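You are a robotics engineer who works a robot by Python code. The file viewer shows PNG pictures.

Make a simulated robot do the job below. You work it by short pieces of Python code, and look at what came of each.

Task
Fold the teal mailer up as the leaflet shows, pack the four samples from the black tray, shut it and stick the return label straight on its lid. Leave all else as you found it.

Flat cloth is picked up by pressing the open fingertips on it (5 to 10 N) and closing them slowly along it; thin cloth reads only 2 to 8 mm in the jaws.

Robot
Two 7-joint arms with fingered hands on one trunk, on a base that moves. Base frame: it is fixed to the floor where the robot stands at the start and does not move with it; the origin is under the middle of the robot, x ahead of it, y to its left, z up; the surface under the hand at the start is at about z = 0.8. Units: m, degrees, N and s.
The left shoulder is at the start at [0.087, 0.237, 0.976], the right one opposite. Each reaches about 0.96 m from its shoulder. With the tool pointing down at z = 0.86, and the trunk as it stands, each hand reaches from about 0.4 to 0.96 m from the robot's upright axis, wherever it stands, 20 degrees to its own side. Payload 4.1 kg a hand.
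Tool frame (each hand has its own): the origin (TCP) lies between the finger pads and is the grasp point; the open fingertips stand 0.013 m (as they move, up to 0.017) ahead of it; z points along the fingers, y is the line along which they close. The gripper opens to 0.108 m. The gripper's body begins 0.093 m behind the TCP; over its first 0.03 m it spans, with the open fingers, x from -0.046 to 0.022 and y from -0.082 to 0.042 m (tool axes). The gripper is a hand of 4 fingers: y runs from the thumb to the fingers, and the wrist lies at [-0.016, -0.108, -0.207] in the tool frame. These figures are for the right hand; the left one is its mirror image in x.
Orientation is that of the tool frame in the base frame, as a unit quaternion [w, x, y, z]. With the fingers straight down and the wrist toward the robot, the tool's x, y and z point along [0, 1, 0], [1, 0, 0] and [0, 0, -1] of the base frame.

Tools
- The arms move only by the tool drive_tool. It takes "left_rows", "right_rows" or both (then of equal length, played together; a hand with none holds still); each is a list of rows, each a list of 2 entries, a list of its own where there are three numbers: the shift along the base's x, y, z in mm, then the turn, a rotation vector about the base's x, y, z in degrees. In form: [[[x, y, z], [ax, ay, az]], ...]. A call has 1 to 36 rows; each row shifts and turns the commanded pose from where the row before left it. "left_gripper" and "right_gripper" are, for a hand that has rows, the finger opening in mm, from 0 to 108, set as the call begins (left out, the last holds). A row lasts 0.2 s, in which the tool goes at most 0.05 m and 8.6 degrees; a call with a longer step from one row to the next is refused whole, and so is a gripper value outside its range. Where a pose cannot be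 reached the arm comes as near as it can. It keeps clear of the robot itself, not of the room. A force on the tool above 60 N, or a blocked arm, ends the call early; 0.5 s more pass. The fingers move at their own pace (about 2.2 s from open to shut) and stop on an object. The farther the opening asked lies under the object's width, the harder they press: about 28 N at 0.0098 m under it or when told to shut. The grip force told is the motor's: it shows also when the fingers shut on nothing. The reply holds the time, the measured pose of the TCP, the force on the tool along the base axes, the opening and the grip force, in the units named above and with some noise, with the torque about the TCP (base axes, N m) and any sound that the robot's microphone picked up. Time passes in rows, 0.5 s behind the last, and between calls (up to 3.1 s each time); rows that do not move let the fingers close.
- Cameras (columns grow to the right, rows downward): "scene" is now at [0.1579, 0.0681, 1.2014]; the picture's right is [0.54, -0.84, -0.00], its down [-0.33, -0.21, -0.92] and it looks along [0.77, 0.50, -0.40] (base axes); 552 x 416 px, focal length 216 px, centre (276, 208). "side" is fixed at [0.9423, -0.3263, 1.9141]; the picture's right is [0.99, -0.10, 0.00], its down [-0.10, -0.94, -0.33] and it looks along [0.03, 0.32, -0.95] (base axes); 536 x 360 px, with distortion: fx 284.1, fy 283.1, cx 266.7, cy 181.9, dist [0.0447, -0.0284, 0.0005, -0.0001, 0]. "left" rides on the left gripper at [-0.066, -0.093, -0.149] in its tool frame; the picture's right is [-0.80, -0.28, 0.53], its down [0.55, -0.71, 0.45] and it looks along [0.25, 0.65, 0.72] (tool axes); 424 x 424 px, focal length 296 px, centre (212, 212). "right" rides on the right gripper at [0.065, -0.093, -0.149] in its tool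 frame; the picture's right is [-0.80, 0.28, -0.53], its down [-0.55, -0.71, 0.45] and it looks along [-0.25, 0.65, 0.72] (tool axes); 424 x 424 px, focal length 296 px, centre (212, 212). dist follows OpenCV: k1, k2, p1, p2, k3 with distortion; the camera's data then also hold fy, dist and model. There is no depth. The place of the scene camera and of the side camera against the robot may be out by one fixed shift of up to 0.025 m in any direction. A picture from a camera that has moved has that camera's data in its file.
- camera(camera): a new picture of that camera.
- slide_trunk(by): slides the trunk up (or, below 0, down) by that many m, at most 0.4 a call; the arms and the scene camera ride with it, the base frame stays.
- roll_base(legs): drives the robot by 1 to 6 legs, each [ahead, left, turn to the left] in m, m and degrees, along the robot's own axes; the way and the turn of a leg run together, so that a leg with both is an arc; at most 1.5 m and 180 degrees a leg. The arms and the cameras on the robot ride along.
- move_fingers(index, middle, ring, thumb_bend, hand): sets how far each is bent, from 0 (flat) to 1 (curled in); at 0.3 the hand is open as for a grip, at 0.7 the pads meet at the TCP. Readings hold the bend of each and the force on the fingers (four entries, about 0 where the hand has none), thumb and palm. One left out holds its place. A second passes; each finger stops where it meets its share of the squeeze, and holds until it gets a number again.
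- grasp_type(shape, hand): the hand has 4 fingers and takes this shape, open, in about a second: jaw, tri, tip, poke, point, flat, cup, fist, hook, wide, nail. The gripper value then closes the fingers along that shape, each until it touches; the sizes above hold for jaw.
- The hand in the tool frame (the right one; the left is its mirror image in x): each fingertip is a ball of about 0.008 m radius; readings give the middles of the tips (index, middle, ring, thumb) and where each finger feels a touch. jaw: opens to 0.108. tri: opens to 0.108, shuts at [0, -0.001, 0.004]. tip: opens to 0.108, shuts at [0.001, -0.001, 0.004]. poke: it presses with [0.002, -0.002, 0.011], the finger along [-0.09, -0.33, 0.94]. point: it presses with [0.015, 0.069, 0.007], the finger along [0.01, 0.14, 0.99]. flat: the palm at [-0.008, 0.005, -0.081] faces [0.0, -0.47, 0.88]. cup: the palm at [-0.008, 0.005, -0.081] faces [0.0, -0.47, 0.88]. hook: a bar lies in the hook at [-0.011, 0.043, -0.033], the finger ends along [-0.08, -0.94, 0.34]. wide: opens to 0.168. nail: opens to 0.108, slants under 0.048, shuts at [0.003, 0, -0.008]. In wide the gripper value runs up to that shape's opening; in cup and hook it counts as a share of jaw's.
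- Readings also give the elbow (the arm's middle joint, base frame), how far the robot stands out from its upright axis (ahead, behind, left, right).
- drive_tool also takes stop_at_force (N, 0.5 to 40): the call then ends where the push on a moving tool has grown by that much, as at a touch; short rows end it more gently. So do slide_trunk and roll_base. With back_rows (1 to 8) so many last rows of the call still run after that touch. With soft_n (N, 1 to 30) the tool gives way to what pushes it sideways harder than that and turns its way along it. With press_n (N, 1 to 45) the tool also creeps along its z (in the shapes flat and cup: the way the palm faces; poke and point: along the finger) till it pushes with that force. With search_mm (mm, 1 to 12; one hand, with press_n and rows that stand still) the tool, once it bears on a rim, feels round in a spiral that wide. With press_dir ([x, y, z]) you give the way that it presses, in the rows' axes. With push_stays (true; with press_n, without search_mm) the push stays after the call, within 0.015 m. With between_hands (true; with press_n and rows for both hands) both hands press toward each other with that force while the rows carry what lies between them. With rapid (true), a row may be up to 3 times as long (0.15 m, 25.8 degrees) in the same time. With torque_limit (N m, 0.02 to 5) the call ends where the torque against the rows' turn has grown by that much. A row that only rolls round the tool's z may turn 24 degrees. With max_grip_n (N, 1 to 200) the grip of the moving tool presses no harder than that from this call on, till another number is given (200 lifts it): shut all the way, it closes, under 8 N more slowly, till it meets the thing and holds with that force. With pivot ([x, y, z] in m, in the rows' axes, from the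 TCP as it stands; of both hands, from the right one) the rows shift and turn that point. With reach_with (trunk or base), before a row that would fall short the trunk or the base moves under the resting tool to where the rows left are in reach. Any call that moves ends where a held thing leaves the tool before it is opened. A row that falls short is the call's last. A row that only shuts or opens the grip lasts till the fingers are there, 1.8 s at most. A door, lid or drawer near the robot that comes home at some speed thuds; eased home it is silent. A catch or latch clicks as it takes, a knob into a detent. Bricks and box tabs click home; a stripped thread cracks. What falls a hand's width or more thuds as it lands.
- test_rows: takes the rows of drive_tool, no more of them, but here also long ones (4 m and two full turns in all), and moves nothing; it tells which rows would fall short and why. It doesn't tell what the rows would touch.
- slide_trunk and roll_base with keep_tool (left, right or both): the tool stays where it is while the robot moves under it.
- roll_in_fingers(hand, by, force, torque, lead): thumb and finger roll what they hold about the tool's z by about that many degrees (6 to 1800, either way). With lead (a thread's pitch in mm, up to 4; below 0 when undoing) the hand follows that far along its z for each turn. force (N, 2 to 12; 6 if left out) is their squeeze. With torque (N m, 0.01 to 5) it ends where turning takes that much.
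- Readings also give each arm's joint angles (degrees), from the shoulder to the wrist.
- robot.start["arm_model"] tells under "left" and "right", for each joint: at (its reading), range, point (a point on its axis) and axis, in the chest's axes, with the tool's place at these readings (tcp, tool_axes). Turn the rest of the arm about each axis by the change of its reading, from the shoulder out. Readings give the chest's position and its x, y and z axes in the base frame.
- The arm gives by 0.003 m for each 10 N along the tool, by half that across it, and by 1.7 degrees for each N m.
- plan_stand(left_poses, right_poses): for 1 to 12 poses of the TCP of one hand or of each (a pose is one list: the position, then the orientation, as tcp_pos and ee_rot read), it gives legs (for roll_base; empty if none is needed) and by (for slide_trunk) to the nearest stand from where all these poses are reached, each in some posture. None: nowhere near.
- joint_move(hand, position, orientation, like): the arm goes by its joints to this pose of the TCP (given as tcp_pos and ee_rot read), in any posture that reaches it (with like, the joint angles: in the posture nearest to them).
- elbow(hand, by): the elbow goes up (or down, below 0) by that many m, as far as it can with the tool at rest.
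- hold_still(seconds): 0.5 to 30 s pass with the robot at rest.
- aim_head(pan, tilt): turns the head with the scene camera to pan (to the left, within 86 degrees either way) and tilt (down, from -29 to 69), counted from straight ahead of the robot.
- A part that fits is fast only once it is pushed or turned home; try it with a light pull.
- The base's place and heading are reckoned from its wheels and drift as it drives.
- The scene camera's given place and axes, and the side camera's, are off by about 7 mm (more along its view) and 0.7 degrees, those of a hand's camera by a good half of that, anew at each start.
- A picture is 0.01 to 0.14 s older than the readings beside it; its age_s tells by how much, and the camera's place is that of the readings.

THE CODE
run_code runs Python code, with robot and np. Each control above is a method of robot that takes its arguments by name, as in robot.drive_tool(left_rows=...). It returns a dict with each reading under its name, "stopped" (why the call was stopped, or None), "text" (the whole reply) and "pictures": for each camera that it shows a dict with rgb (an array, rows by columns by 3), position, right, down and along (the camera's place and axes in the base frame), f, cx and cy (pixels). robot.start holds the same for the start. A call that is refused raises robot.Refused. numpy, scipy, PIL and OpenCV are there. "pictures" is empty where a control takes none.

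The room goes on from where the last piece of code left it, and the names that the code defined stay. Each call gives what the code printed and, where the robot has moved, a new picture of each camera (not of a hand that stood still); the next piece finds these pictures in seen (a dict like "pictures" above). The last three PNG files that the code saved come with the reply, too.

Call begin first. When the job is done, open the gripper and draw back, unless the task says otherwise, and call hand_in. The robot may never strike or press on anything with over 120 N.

Request:
begin()

```text
The code runs in /workdir/runs/start0.
time: 0.0
left_tcp_pos: [0.5471, 0.3866, 1.0027]
left_ee_rot: [0.0, 0.707, 0.707, -0.001]
left_contact_force: [-0.5, -0.7, 0.0]
left_torque: [-0.04, -0.01, -0.01]
left_opening: 0.1075
left_gripper_force: 0.1
left_shape: jaw
left_bend: [0.3, 0.3, 0.3, 0.3]
left_finger forces: [0.0, 0.1, 0.0, 0.0, 0.0, 0.0]
left_fingertips: [[-0.0096, 0.0604, 0.0036], [0.01, 0.063, 0.0042], [0.0281, 0.0614, -0.0005], [0.0073, -0.0608, 0.0018]]
left_joint angles: [50.3, 75.5, -3.8, 124.4, 79.9, -106.4, 48.8]
left_elbow: [0.2616, 0.5778, 0.9702]
right_tcp_pos: [0.5537, -0.0996, 1.0581]
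right_ee_rot: [0.0, 0.707, 0.707, -0.002]
right_contact_force: [-0.6, -0.6, 0.2]
right_torque: [0.01, -0.03, 0.02]
right_opening: 0.1076
right_gripper_force: 0.0
right_shape: jaw
right_bend: [0.3, 0.3, 0.3, 0.3]
right_finger forces: [0.0, 0.0, 0.1, 0.0, 0.0, 0.0]
right_fingertips: [[0.0089, 0.0615, 0.0031], [-0.0097, 0.0613, 0.003], [-0.0276, 0.0622, -0.0001], [-0.0062, -0.0607, 0.0019]]
right_joint angles: [101.9, 56.4, -50.3, 99.9, -98.8, 103.5, -116.8]
right_elbow: [0.3919, -0.4217, 1.1404]
trunk travel left (down, up): [-0.475, 0.465]
robot x, y, heading: [0.0019, -0.0043, 0.1]
stands out: [0.635, 0.289, 0.662, 0.496]
chest position: [0.0027, 0.0019, 0.9678]
chest axes: [[1.0, 0.0, -0.0038], [0.0, 1.0, -0.001], [0.0038, 0.001, 1.0]]
head pan, tilt: [32.9, 23.1]
at 0 s; pictures: scene, right, left, side
```

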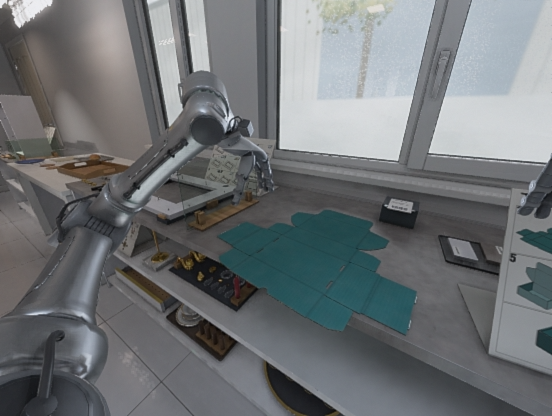

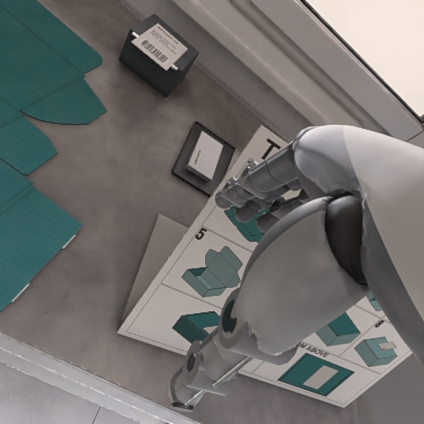

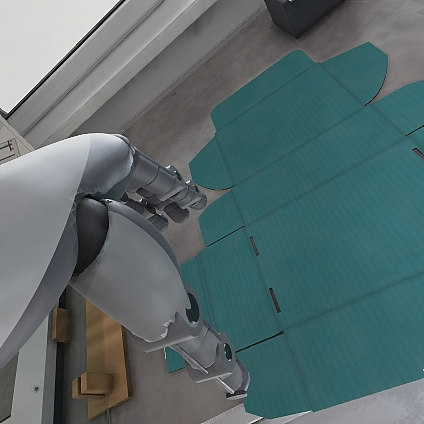

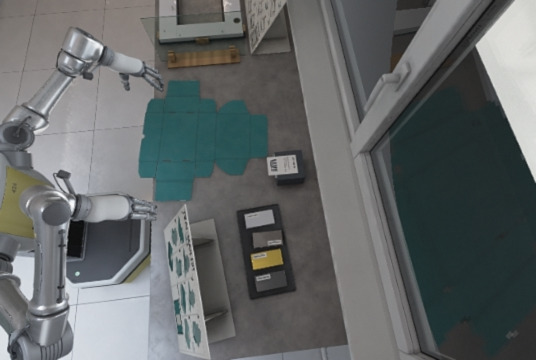

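```python
import numpy as np, json
from PIL import Image
s=robot.start
print(s.keys())
for k,v in s['pictures'].items():
    print(k,{kk:(vv.shape if kk=='rgb' else vv) for kk,vv in v.items()})
print(s['arm_model'])
def save(img,name,scale=2,crop=None):
    if isinstance(img,dict): img=img['rgb']
    im=Image.fromarray(np.asarray(img).astype(np.uint8))
    if crop: im=im.crop(crop)
    im=im.resize((int(im.width*scale),int(im.height*scale)),Image.LANCZOS)
    im.save(name)
save(s['pictures']['side'],'a.png',4,(120,0,360,360))
save(s['pictures']['right'],'b.png',3)
```

```text
dict_keys(['stopped', 'text', 'time', 'left_tcp_pos', 'left_ee_rot', 'left_contact_force', 'left_torque', 'left_opening', 'left_gripper_force', 'left_shape', 'left_bend', 'left_finger forces', 'left_fingertips', 'left_joint angles', 'left_elbow', 'right_tcp_pos', 'right_ee_rot', 'right_contact_force', 'right_torque', 'right_opening', 'right_gripper_force', 'right_shape', 'right_bend', 'right_finger forces', 'right_fingertips', 'right_joint angles', 'right_elbow', 'trunk travel left (down, up)', 'robot x, y, heading', 'stands out', 'chest position', 'chest axes', 'head pan, tilt', 'pictures', 'arm_model'])
scene {'position': array([0.1579, 0.0681, 1.2014]), 'right': array([ 0.5437, -0.8393, -0.0012]), 'down': array([-0.3328, -0.2143, -0.9183]), 'along': array([ 0.7704,  0.4997, -0.3959]), 'f': 216.0, 'cx': 276.0, 'cy': 208.0, 'age_s': 0.075, 'rgb': (416, 552, 3)}
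right {'position': array([ 0.4614, -0.0339,  1.2061]), 'right': array([ 0.2834, -0.7976,  0.5325]), 'down': array([-0.7071, -0.5488, -0.4457]), 'along': array([ 0.6478, -0.2501, -0.7196]), 'f': 295.9, 'cx': 212.0, 'cy': 212.0, 'age_s': 0.079, 'rgb': (424, 424, 3)}
left {'position': array([0.4534, 0.3214, 1.1511]), 'right': array([-0.2822, -0.7984, -0.5318]), 'down': array([-0.7067,  0.548 , -0.4476]), 'along': array([ 0.6488,  0.2495, -0.7189]), 'f': 295.9, 'cx': 212.0, 'cy': 212.0, 'age_s': 0.081, 'rgb': (424, 424, 3)}
side {'position': array([ 0.9423, -0.3263,  1.9141]), 'right': array([ 0.9945, -0.1049,  0.    ]), 'down': array([-0.0992, -0.94  , -0.3264]), 'along': array([ 0.0342,  0.3246, -0.9452]), 'f': 284.1, 'cx': 266.7, 'cy': 181.9, 'fy': 283.1, 'dist': array([ 0.0447, -0.0284,  0.0005, -0.0001,  0.    ]), 'model': 'radial', 'age_s': 0.103, 'rgb': (360, 536, 3)}
{'left': {'at': [50.31, 75.52, -3.84, 124.38, 79.86, -106.42, 48.78], 'range': [[-66.0, 170.0], [-23.0, 147.0], [-147.0, 147.0], [2.0, 144.0], [-164.0, 164.0], [-115.0, 115.0], [-172.0, 172.0]], 'point': [[0.0663, 0.1647, 0.0007], [0.083, 0.2359, 0.0084], [0.1295, 0.3407, 0.0008], [0.2592, 0.5773, 0.0048], [0.3168, 0.5204, 0.0795], [0.4303, 0.4013, 0.2456], [0.4636, 0.4013, 0.2019]], 'axis': [[0.0011, -0.955, -0.2965], [0.6358, -0.2282, 0.7373], [-0.4042, -0.9123, 0.0663], [0.6134, -0.3241, -0.7202], [-0.3317, 0.7218, -0.6074], [-0.5975, -0.659, -0.4568], [-0.6065, -0.0012, 0.7951]], 'slides': [False, False, False, False, False, False, False], 'tcp': [0.5397, 0.3854, 0.0393], 'tool_axes': [[-0.0008, 1.0, 0.0009], [1.0, 0.0008, 0.0059], [0.0059, 0.001, -1.0]]}, 'right': {'at': [101.93, 56.42, -50.31, 99.92, -98.82, 103.49, -116.81], 'range': [[-66.0, 170.0], [-23.0, 147.0], [-147.0, 147.0], [2.0, 144.0],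 [-164.0, 164.0], [-115.0, 115.0], [-172.0, 172.0]], 'point': [[0.0663, -0.1666, 0.0004], [0.0875, -0.2325, 0.0255], [0.1744, -0.2965, 0.0648], [0.388, -0.4212, 0.1728], [0.4352, -0.3426, 0.2341], [0.4354, -0.1184, 0.3003], [0.4688, -0.1184, 0.2566]], 'axis': [[-0.0011, -0.9556, 0.2945], [0.2102, -0.2882, -0.9342], [0.7566, -0.5573, 0.3422], [-0.5572, -0.2756, 0.7833], [0.2067, 0.8676, 0.4523], [-0.7092, 0.4513, -0.5416], [0.6072, 0.0006, -0.7946]], 'slides': [False, False, False, False, False, False, False], 'tcp': [0.545, -0.102, 0.0941], 'tool_axes': [[-0.0001, 1.0, 0.0007], [1.0, 0.0001, 0.0067], [0.0067, 0.0007, -1.0]]}}
at 0 s; pictures: a.png, b.png
```

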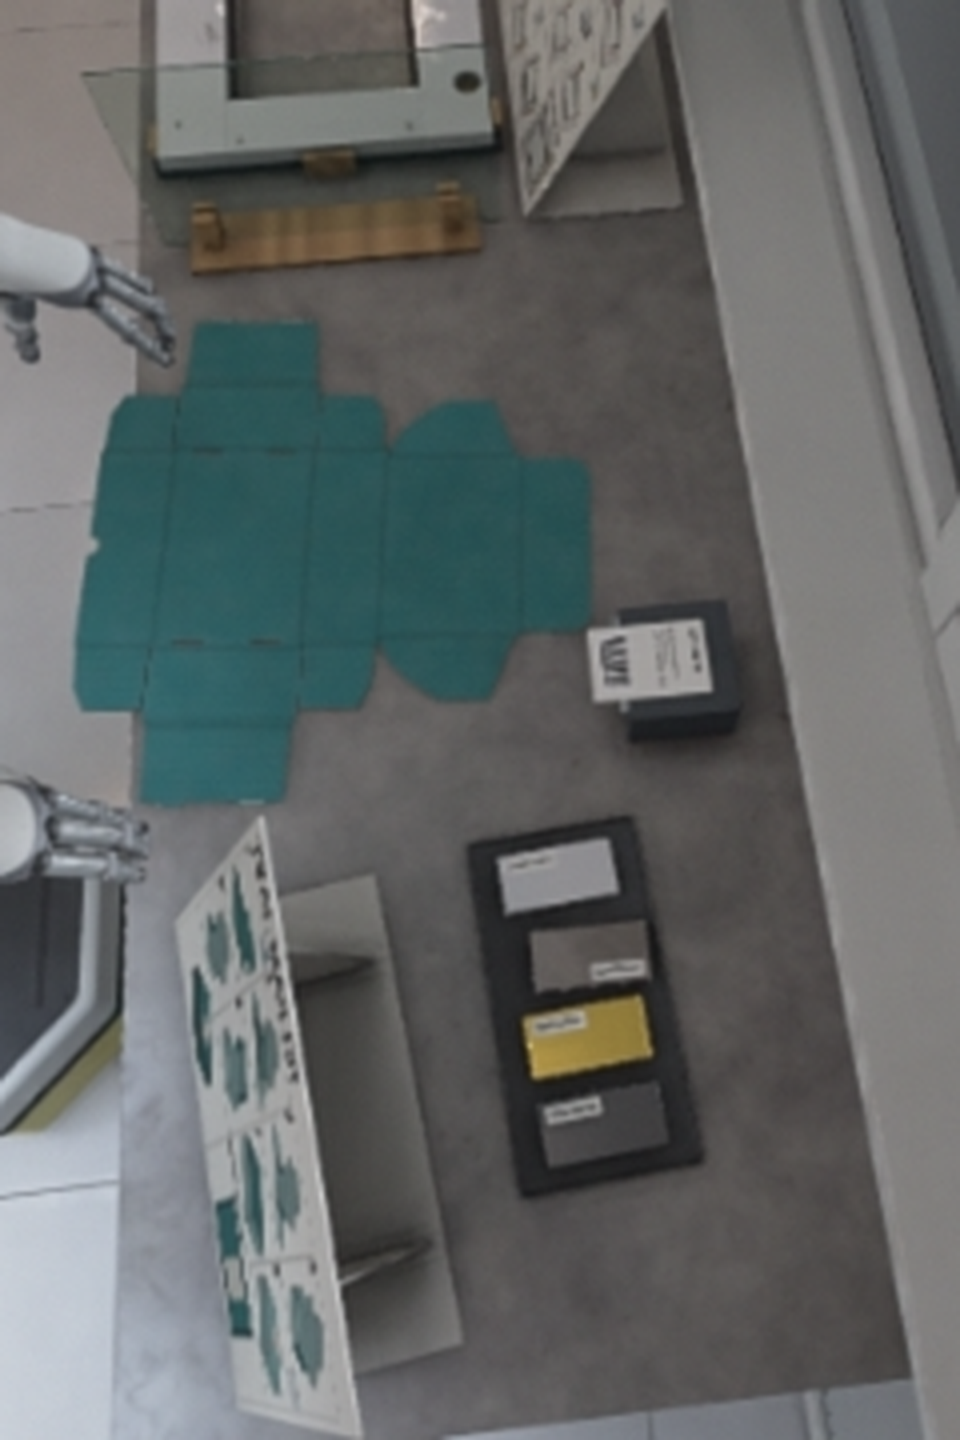

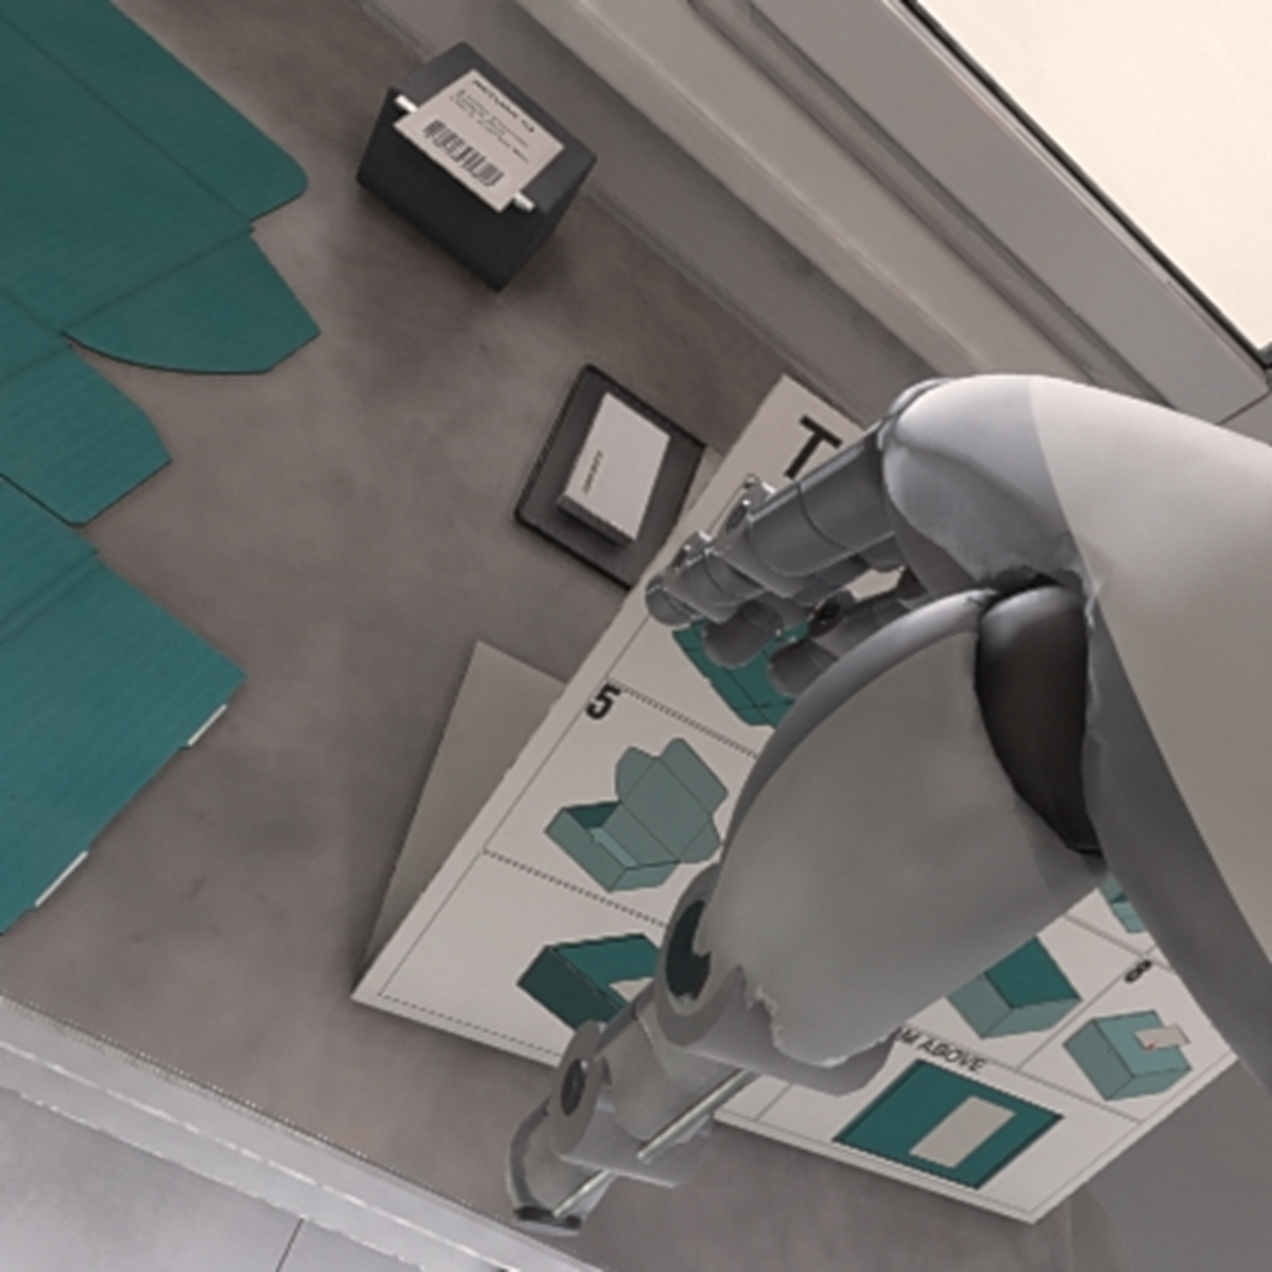

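```python
r=robot.aim_head(pan=-30,tilt=28)
p=robot.camera(camera='scene')
print(p['text'])
save(p['pictures']['scene'],'a.png',3)
```

```text
taken
at 2 s; pictures: scene, side, a.png
```

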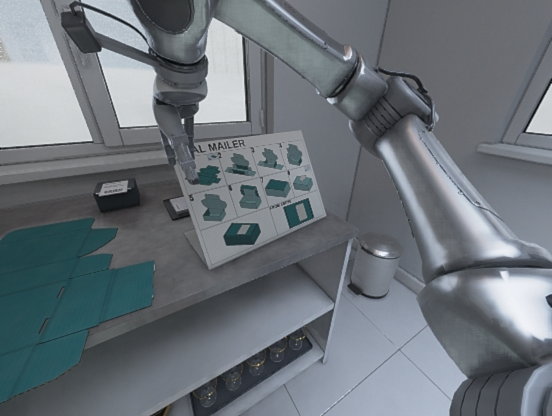

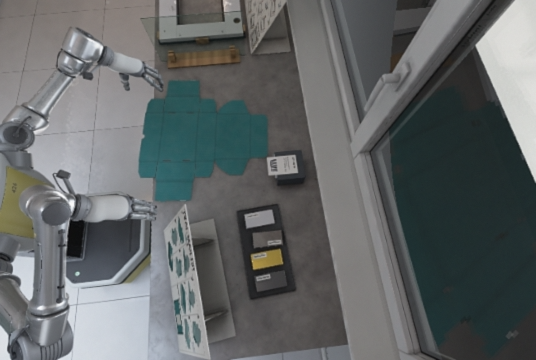

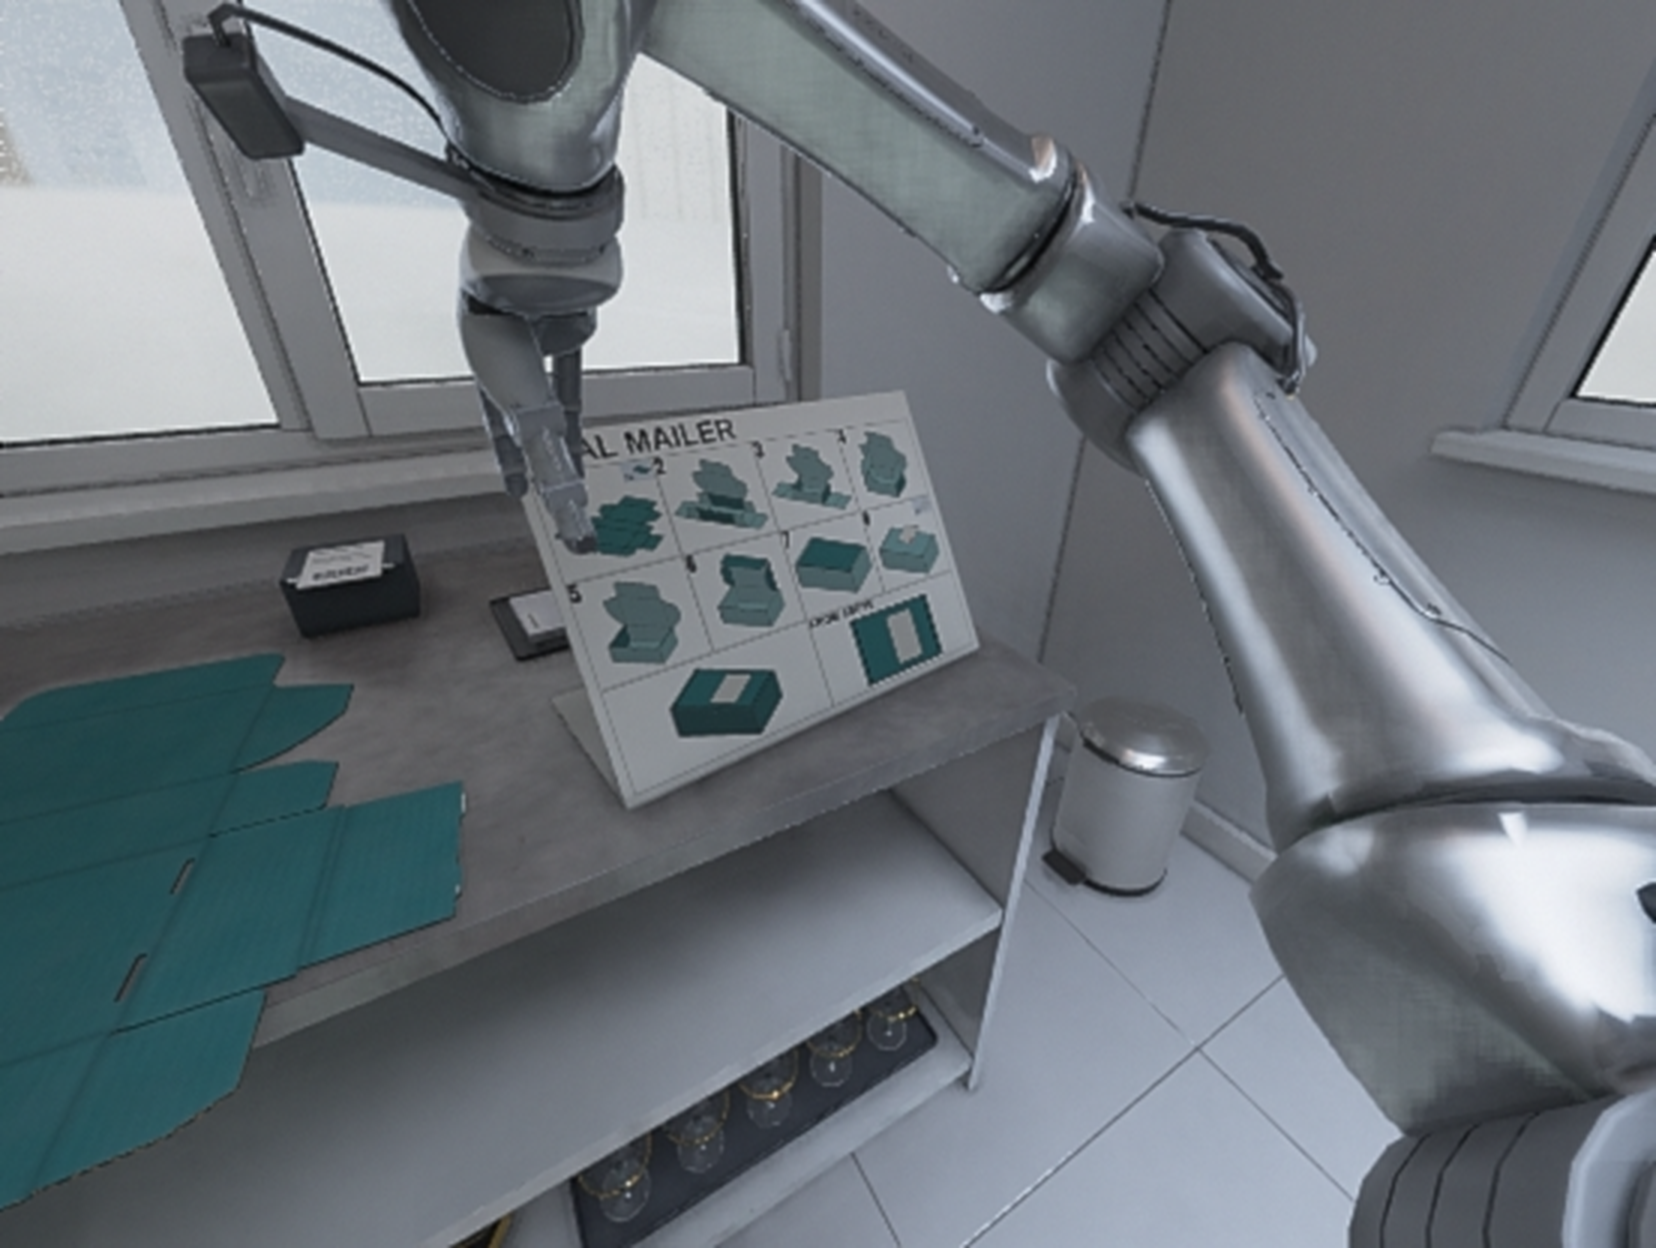

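```python
import time, cv2
from scipy.spatial.transform import Rotation as Rot
def ray(c,u,v):
    if 'dist' in c:
        K=np.array([[c['f'],0,c['cx']],[0,c['fy'],c['cy']],[0,0,1]])
        xy=cv2.undistortPoints(np.array([[[u,v]]],float),K,np.array(c['dist']))[0,0]
    else: xy=((u-c['cx'])/c['f'],(v-c['cy'])/c['f'])
    d=np.array(c['right'])*xy[0]+np.array(c['down'])*xy[1]+np.array(c['along'])
    return d/np.linalg.norm(d)
def onz(c,u,v,z=0.8):
    d=ray(c,u,v);p=np.array(c['position']);return p+d*(z-p[2])/d[2]
def proj(c,P):
    d=np.asarray(P,float)-np.array(c['position'])
    x,y,z=d@np.array(c['right']),d@np.array(c['down']),d@np.array(c['along'])
    x=x/z;y=y/z
    if 'dist' in c:
        k1,k2,p1,p2,k3=c['dist'];r2=x*x+y*y;f=1+k1*r2+k2*r2**2+k3*r2**3
        x,y=x*f+2*p1*x*y+p2*(r2+2*x*x),y*f+p1*(r2+2*y*y)+2*p2*x*y
        return np.array([c['cx']+c['f']*x,c['cy']+c['fy']*y]).T
    return np.array([c['cx']+c['f']*x,c['cy']+c['f']*y]).T
def tri(obs):
    A=np.zeros((3,3));b=np.zeros(3)
    for c,u,v in obs:
        d=ray(c,u,v);M=np.eye(3)-np.outer(d,d);A+=M;b+=M@np.array(c['position'])
    P=np.linalg.solve(A,b)
    return P,[np.round(proj(c,P)-[u,v],1) for c,u,v in obs]
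np.set_printoptions(precision=4,suppress=True,linewidth=160)
S0=robot.start['pictures']; sc=seen['scene']
print('leaflet BL',onz(sc,630/3,808/3),onz(S0['right'],355/3,998/3))
print('leaflet BR',onz(sc,978/3,648/3),onz(S0['right'],1033/3,1221/3))
print('TL',tri([(S0['right'],783/3,377/3),(S0['side'],120+263/4,816/4)]))
print('TR',tri([(sc,905/3,392/3),(S0['side'],120+360/4,1436/4)]))
print('BL',tri([(sc,630/3,808/3),(S0['right'],355/3,998/3),(S0['side'],120+177/4,920/4)]))
for n,(u,v) in dict(bNL=(174,450),bFL=(316,452),bNR=(153,645),bFR=(303,645),lidL=(386,453),lidR=(379,641),tL=(521,455),tR=(521,633),flapL=(590,465),flapR=(590,628),fr=(78,645),fl=(104,450),sl1=(196,322),sl2=(318,322),sr1=(140,803),sr2=(284,801),tab1=(137,260),tab2=(125,900)).items():
    print(n,onz(S0['side'],120+u/4,v/4))
```

```text
leaflet BL [ 0.5922 -0.1187  0.8   ] [ 0.5638 -0.1179  0.8   ]
leaflet BR [ 0.6514 -0.5514  0.8   ] [ 0.623  -0.5413  0.8   ]
TL (array([ 0.7168, -0.0887,  1.067 ]), [array([-4.5, -7.4]), array([-0.7,  2.6])])
TR (array([ 0.7752, -0.504 ,  1.0777]), [array([-2.3,  0.6]), array([-1.8,  3.3])])
BL (array([ 0.5658, -0.1109,  0.8211]), [array([-1.6,  1.5]), array([ 1. , -6.8]), array([-1.7,  2. ])])
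bNL [0.5559 0.4346 0.8   ]
bFL [0.7138 0.4163 0.8   ]
bNR [0.5362 0.1967 0.8   ]
bFR [0.693  0.1805 0.8   ]
lidL [0.7919 0.407  0.8   ]
lidR [0.7731 0.1768 0.8   ]
tL [0.9431 0.3889 0.8   ]
tR [0.924  0.1703 0.8   ]
flapL [1.0191 0.3679 0.8   ]
flapR [0.9979 0.1684 0.8   ]
fr [0.4583 0.2048 0.8   ]
fl [0.4785 0.4423 0.8   ]
sl1 [0.5802 0.6063 0.8   ]
sl2 [0.7218 0.5925 0.8   ]
sr1 [0.5265 0.0234 0.8   ]
sr2 [0.6698 0.0101 0.8   ]
tab1 [0.5106 0.7025 0.8   ]
tab2 [ 0.5145 -0.0743  0.8   ]
at 2 s; pictures: none, as the robot has not moved
```

```python
ST={}
def upd(r):
    ST.update({k:v for k,v in r.items() if k not in('pictures',)})
    return r
upd(r)
def q2R(q): return Rot.from_quat([q[1],q[2],q[3],q[0]]).as_matrix()
def R2q(R):
    q=Rot.from_matrix(R).as_quat();return [float(q[3]),float(q[0]),float(q[1]),float(q[2])]
def pose(h): return np.array(ST[h+'_tcp_pos'],float),q2R(ST[h+'_ee_rot'])
def rv(*a): 
    a=np.array(a[0] if len(a)==1 else a,float);return Rot.from_rotvec(np.radians(a)).as_matrix()
RD=np.array([[0,1,0],[1,0,0],[0,0,-1]],float).T
def mkrows(p0,R0,p1,R1,step=0.04,ang=7.5,n=None):
    dp=np.asarray(p1,float)-p0; w=np.degrees(Rot.from_matrix(R1@R0.T).as_rotvec())
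    if n is None: n=max(1,int(np.ceil(max(np.linalg.norm(dp)/step,np.linalg.norm(w)/ang))))
    return [[(dp/n*1000).tolist(),(w/n).tolist()] for _ in range(n)]
def brief(r,hs=('left','right')):
    if r.get('stopped'): print('STOPPED:',r['stopped'])
    for h in hs:
        print(h,'p',np.array(r[h+'_tcp_pos']),'F',r[h+'_contact_force'],'op',r[h+'_opening'],'gf',r[h+'_gripper_force'],'ff',r[h+'_finger forces'])
    known=('time','left_','right_','trunk travel','robot x','stands out','chest','head pan')
    ex=[l for l in r['text'].split('\n') if not l.startswith(known)]
    if ex: print('  TXT:',' | '.join(ex))
def goto(h,p=None,R=None,step=0.04,ang=7.5,grip=None,quiet=False,**kw):
    p0,R0=pose(h)
    if p is None:p=p0
    if R is None:R=R0
    rows=mkrows(p0,R0,p,R,step,ang)
    while rows:
        a={h+'_rows':rows[:36]};rows=rows[36:]
        if grip is not None:a[h+'_gripper']=grip
        r=upd(robot.drive_tool(**a,**kw))
        if r['stopped']:break
    if not quiet:
        brief(r,(h,)); p1,R1=pose(h); print('  err mm',np.round((p1-p)*1000,1),'deg',np.round(np.degrees(Rot.from_matrix(R1@R.T).as_rotvec()),1))
    return r
def cam(n): return robot.camera(camera=n)['pictures'][n]
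print(robot.test_rows(right_rows=mkrows(*pose('right'),[0.54,-0.33,1.03],rv(0,-15,0)@RD))['text'])
r=goto('right',[0.54,-0.33,1.03],rv(0,-15,0)@RD)
print(r['text']); print(r['pictures'].keys())
L1=cam('right');save(L1,'a.png',3)
```

```text
every row is in reach
right fingertips at the last pose, as now bent (base frame): [[0.599, -0.322, 1.043], [0.6, -0.341, 1.043], [0.598, -0.359, 1.047], [0.48, -0.338, 1.012]]
right p [ 0.5378 -0.3315  1.029 ] F [-0.7, 0.6, 0.5] op 0.1076 gf 0.1 ff [0.0, 0.0, 0.0, 0.1, 0.0, 0.0]
  TXT: right joints allow a turn about the tool's z of: [330.0, -20.0]
  err mm [-2.2 -1.5 -1. ] deg [ 0.  -0.1  0. ]
time: 4.1
left_tcp_pos: [0.5469, 0.3871, 1.0036]
left_ee_rot: [0.0, 0.707, 0.707, -0.002]
left_contact_force: [0.6, 0.2, 0.0]
left_torque: [0.01, -0.04, -0.01]
left_opening: 0.1075
left_gripper_force: 0.0
left_shape: jaw
left_bend: [0.3, 0.3, 0.3, 0.3]
left_finger forces: [0.0, 0.0, 0.0, 0.0, 0.0, 0.0]
left_fingertips: [[-0.0096, 0.0604, 0.0036], [0.01, 0.063, 0.0042], [0.0281, 0.0614, -0.0005], [0.0073, -0.0608, 0.0018]]
left_joint angles: [50.1, 75.5, -3.9, 124.3, 79.8, -106.3, 48.7]
left_elbow: [0.2632, 0.5783, 0.9721]
right_tcp_pos: [0.5378, -0.3315, 1.029]
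right_ee_rot: [0.093, 0.701, 0.701, 0.093]
right_contact_force: [-0.7, 0.6, 0.5]
right_torque: [0.02, 0.0, -0.01]
right_opening: 0.1076
right_gripper_force: 0.1
right_shape: jaw
right_bend: [0.3, 0.3, 0.3, 0.3]
right_finger forces: [0.0, 0.0, 0.0, 0.1, 0.0, 0.0]
right_fingertips: [[0.0089, 0.0615, 0.0031], [-0.0097, 0.0613, 0.003], [-0.0276, 0.0622, -0.0001], [-0.0062, -0.0607, 0.0019]]
right_joint angles: [78.9, 98.8, -43.1, 116.3, -95.7, 72.4, -136.0]
right_elbow: [0.1706, -0.5901, 1.1087]
right joints allow a turn about the tool's z of: [330.0, -20.0]
trunk travel left (down, up): [-0.475, 0.465]
robot x, y, heading: [0.0019, -0.0043, 0.1]
stands out: [0.629, 0.289, 0.661, 0.668]
chest position: [0.0027, 0.0003, 0.9699]
chest axes: [[1.0, -0.0001, -0.003], [0.0001, 1.0, 0.0], [0.003, 0.0, 1.0]]
head pan, tilt: [-29.9, 27.9]
dict_keys([])
at 4 s; pictures: scene, right, side, a.png
```

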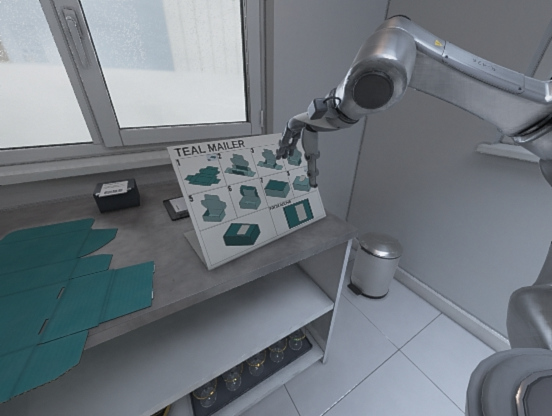

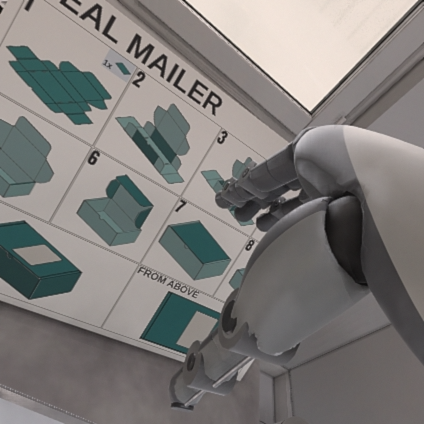

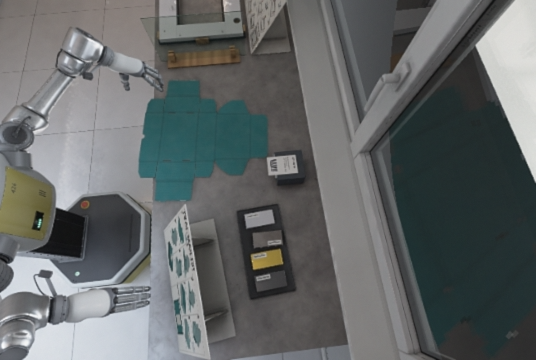

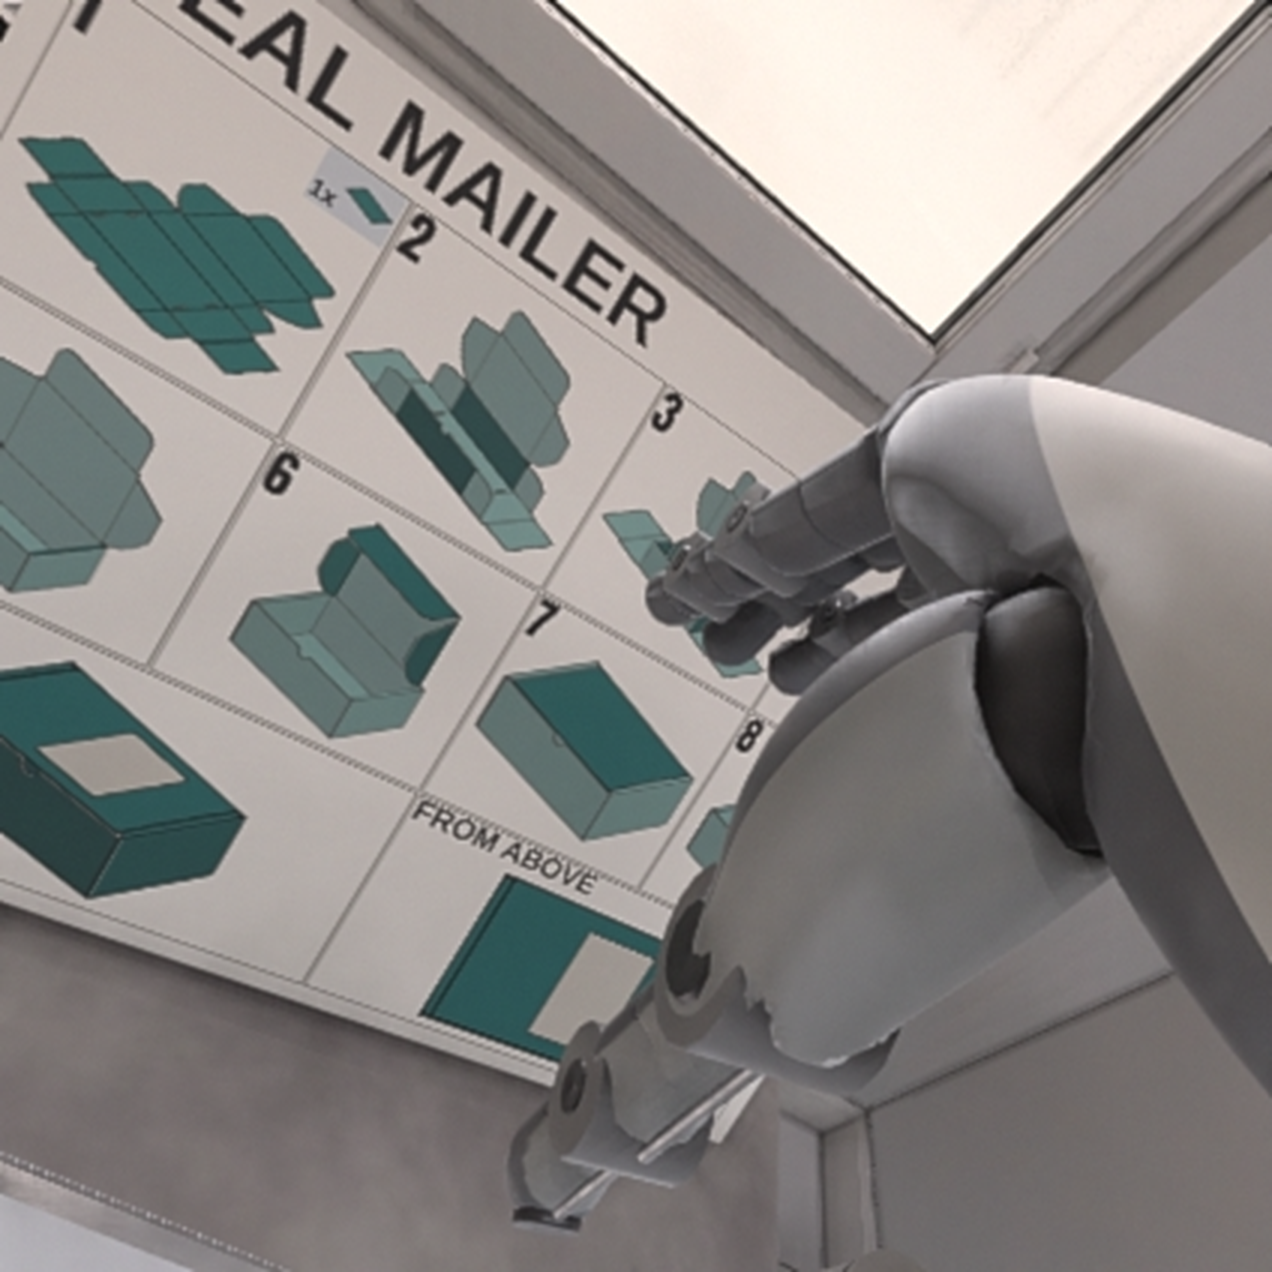

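```python
def rect(c,O,ex,ey,W,H,res):
    us=np.arange(0,W,res);vs=np.arange(0,H,res)
    U,V=np.meshgrid(us,vs)
    P=np.array(O)[None,:]+U.reshape(-1,1)*np.array(ex)+V.reshape(-1,1)*np.array(ey)
    uv=proj(c,P).astype(np.float32)
    return cv2.remap(np.asarray(c['rgb']),uv[:,0].reshape(U.shape),uv[:,1].reshape(U.shape),cv2.INTER_CUBIC)
TL=np.array([0.717,-0.089,1.067]);TR=np.array([0.775,-0.504,1.067]);BL=np.array([0.566,-0.111,0.81])
ex=(TR-TL)/np.linalg.norm(TR-TL);ey=BL-TL;ey-=ex*(ey@ex);ey/=np.linalg.norm(ey)
Ls=[]
for i,p in enumerate([(0.575,-0.29,0.99),(0.595,-0.42,1.0),(0.61,-0.53,1.0)]):
    r=goto('right',p,rv(0,-15,0)@RD)
    c=cam('right');Ls.append(c)
    Image.fromarray(rect(c,TL-0.02*ex-0.02*ey,ex,ey,0.47,0.35,0.0003)).save(f'l{i}.png')
```

```text
right p [ 0.5754 -0.29    0.9911] F [0.6, -0.2, 0.4] op 0.1076 gf 0.0 ff [0.0, 0.1, 0.0, 0.0, 0.0, 0.0]
  TXT: right joints allow a turn about the tool's z of: [320.0, -30.0]
  err mm [0.4 0.  1.1] deg [ 0.  -0.1  0. ]
right p [ 0.5955 -0.421   0.9998] F [-0.2, -0.4, -0.1] op 0.1076 gf 0.1 ff [0.0, 0.0, 0.0, 0.0, 0.1, 0.0]
  TXT: right joints allow a turn about the tool's z of: [340.0, -10.0]
  err mm [ 0.5 -1.  -0.2] deg [ 0.  -0.1  0. ]
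right p [ 0.6082 -0.5265  0.999 ] F [-0.9, -0.1, -0.7] op 0.1076 gf 0.1 ff [0.0, 0.0, 0.1, 0.0, 0.0, 0.0]
  TXT: right joints allow a turn about the tool's z of: [190.0, 0.0]
  err mm [-1.8  3.5 -1. ] deg [ 0.3  0.  -0.8]
at 9 s; pictures: scene, right, side, l0.png, l1.png, l2.png
```

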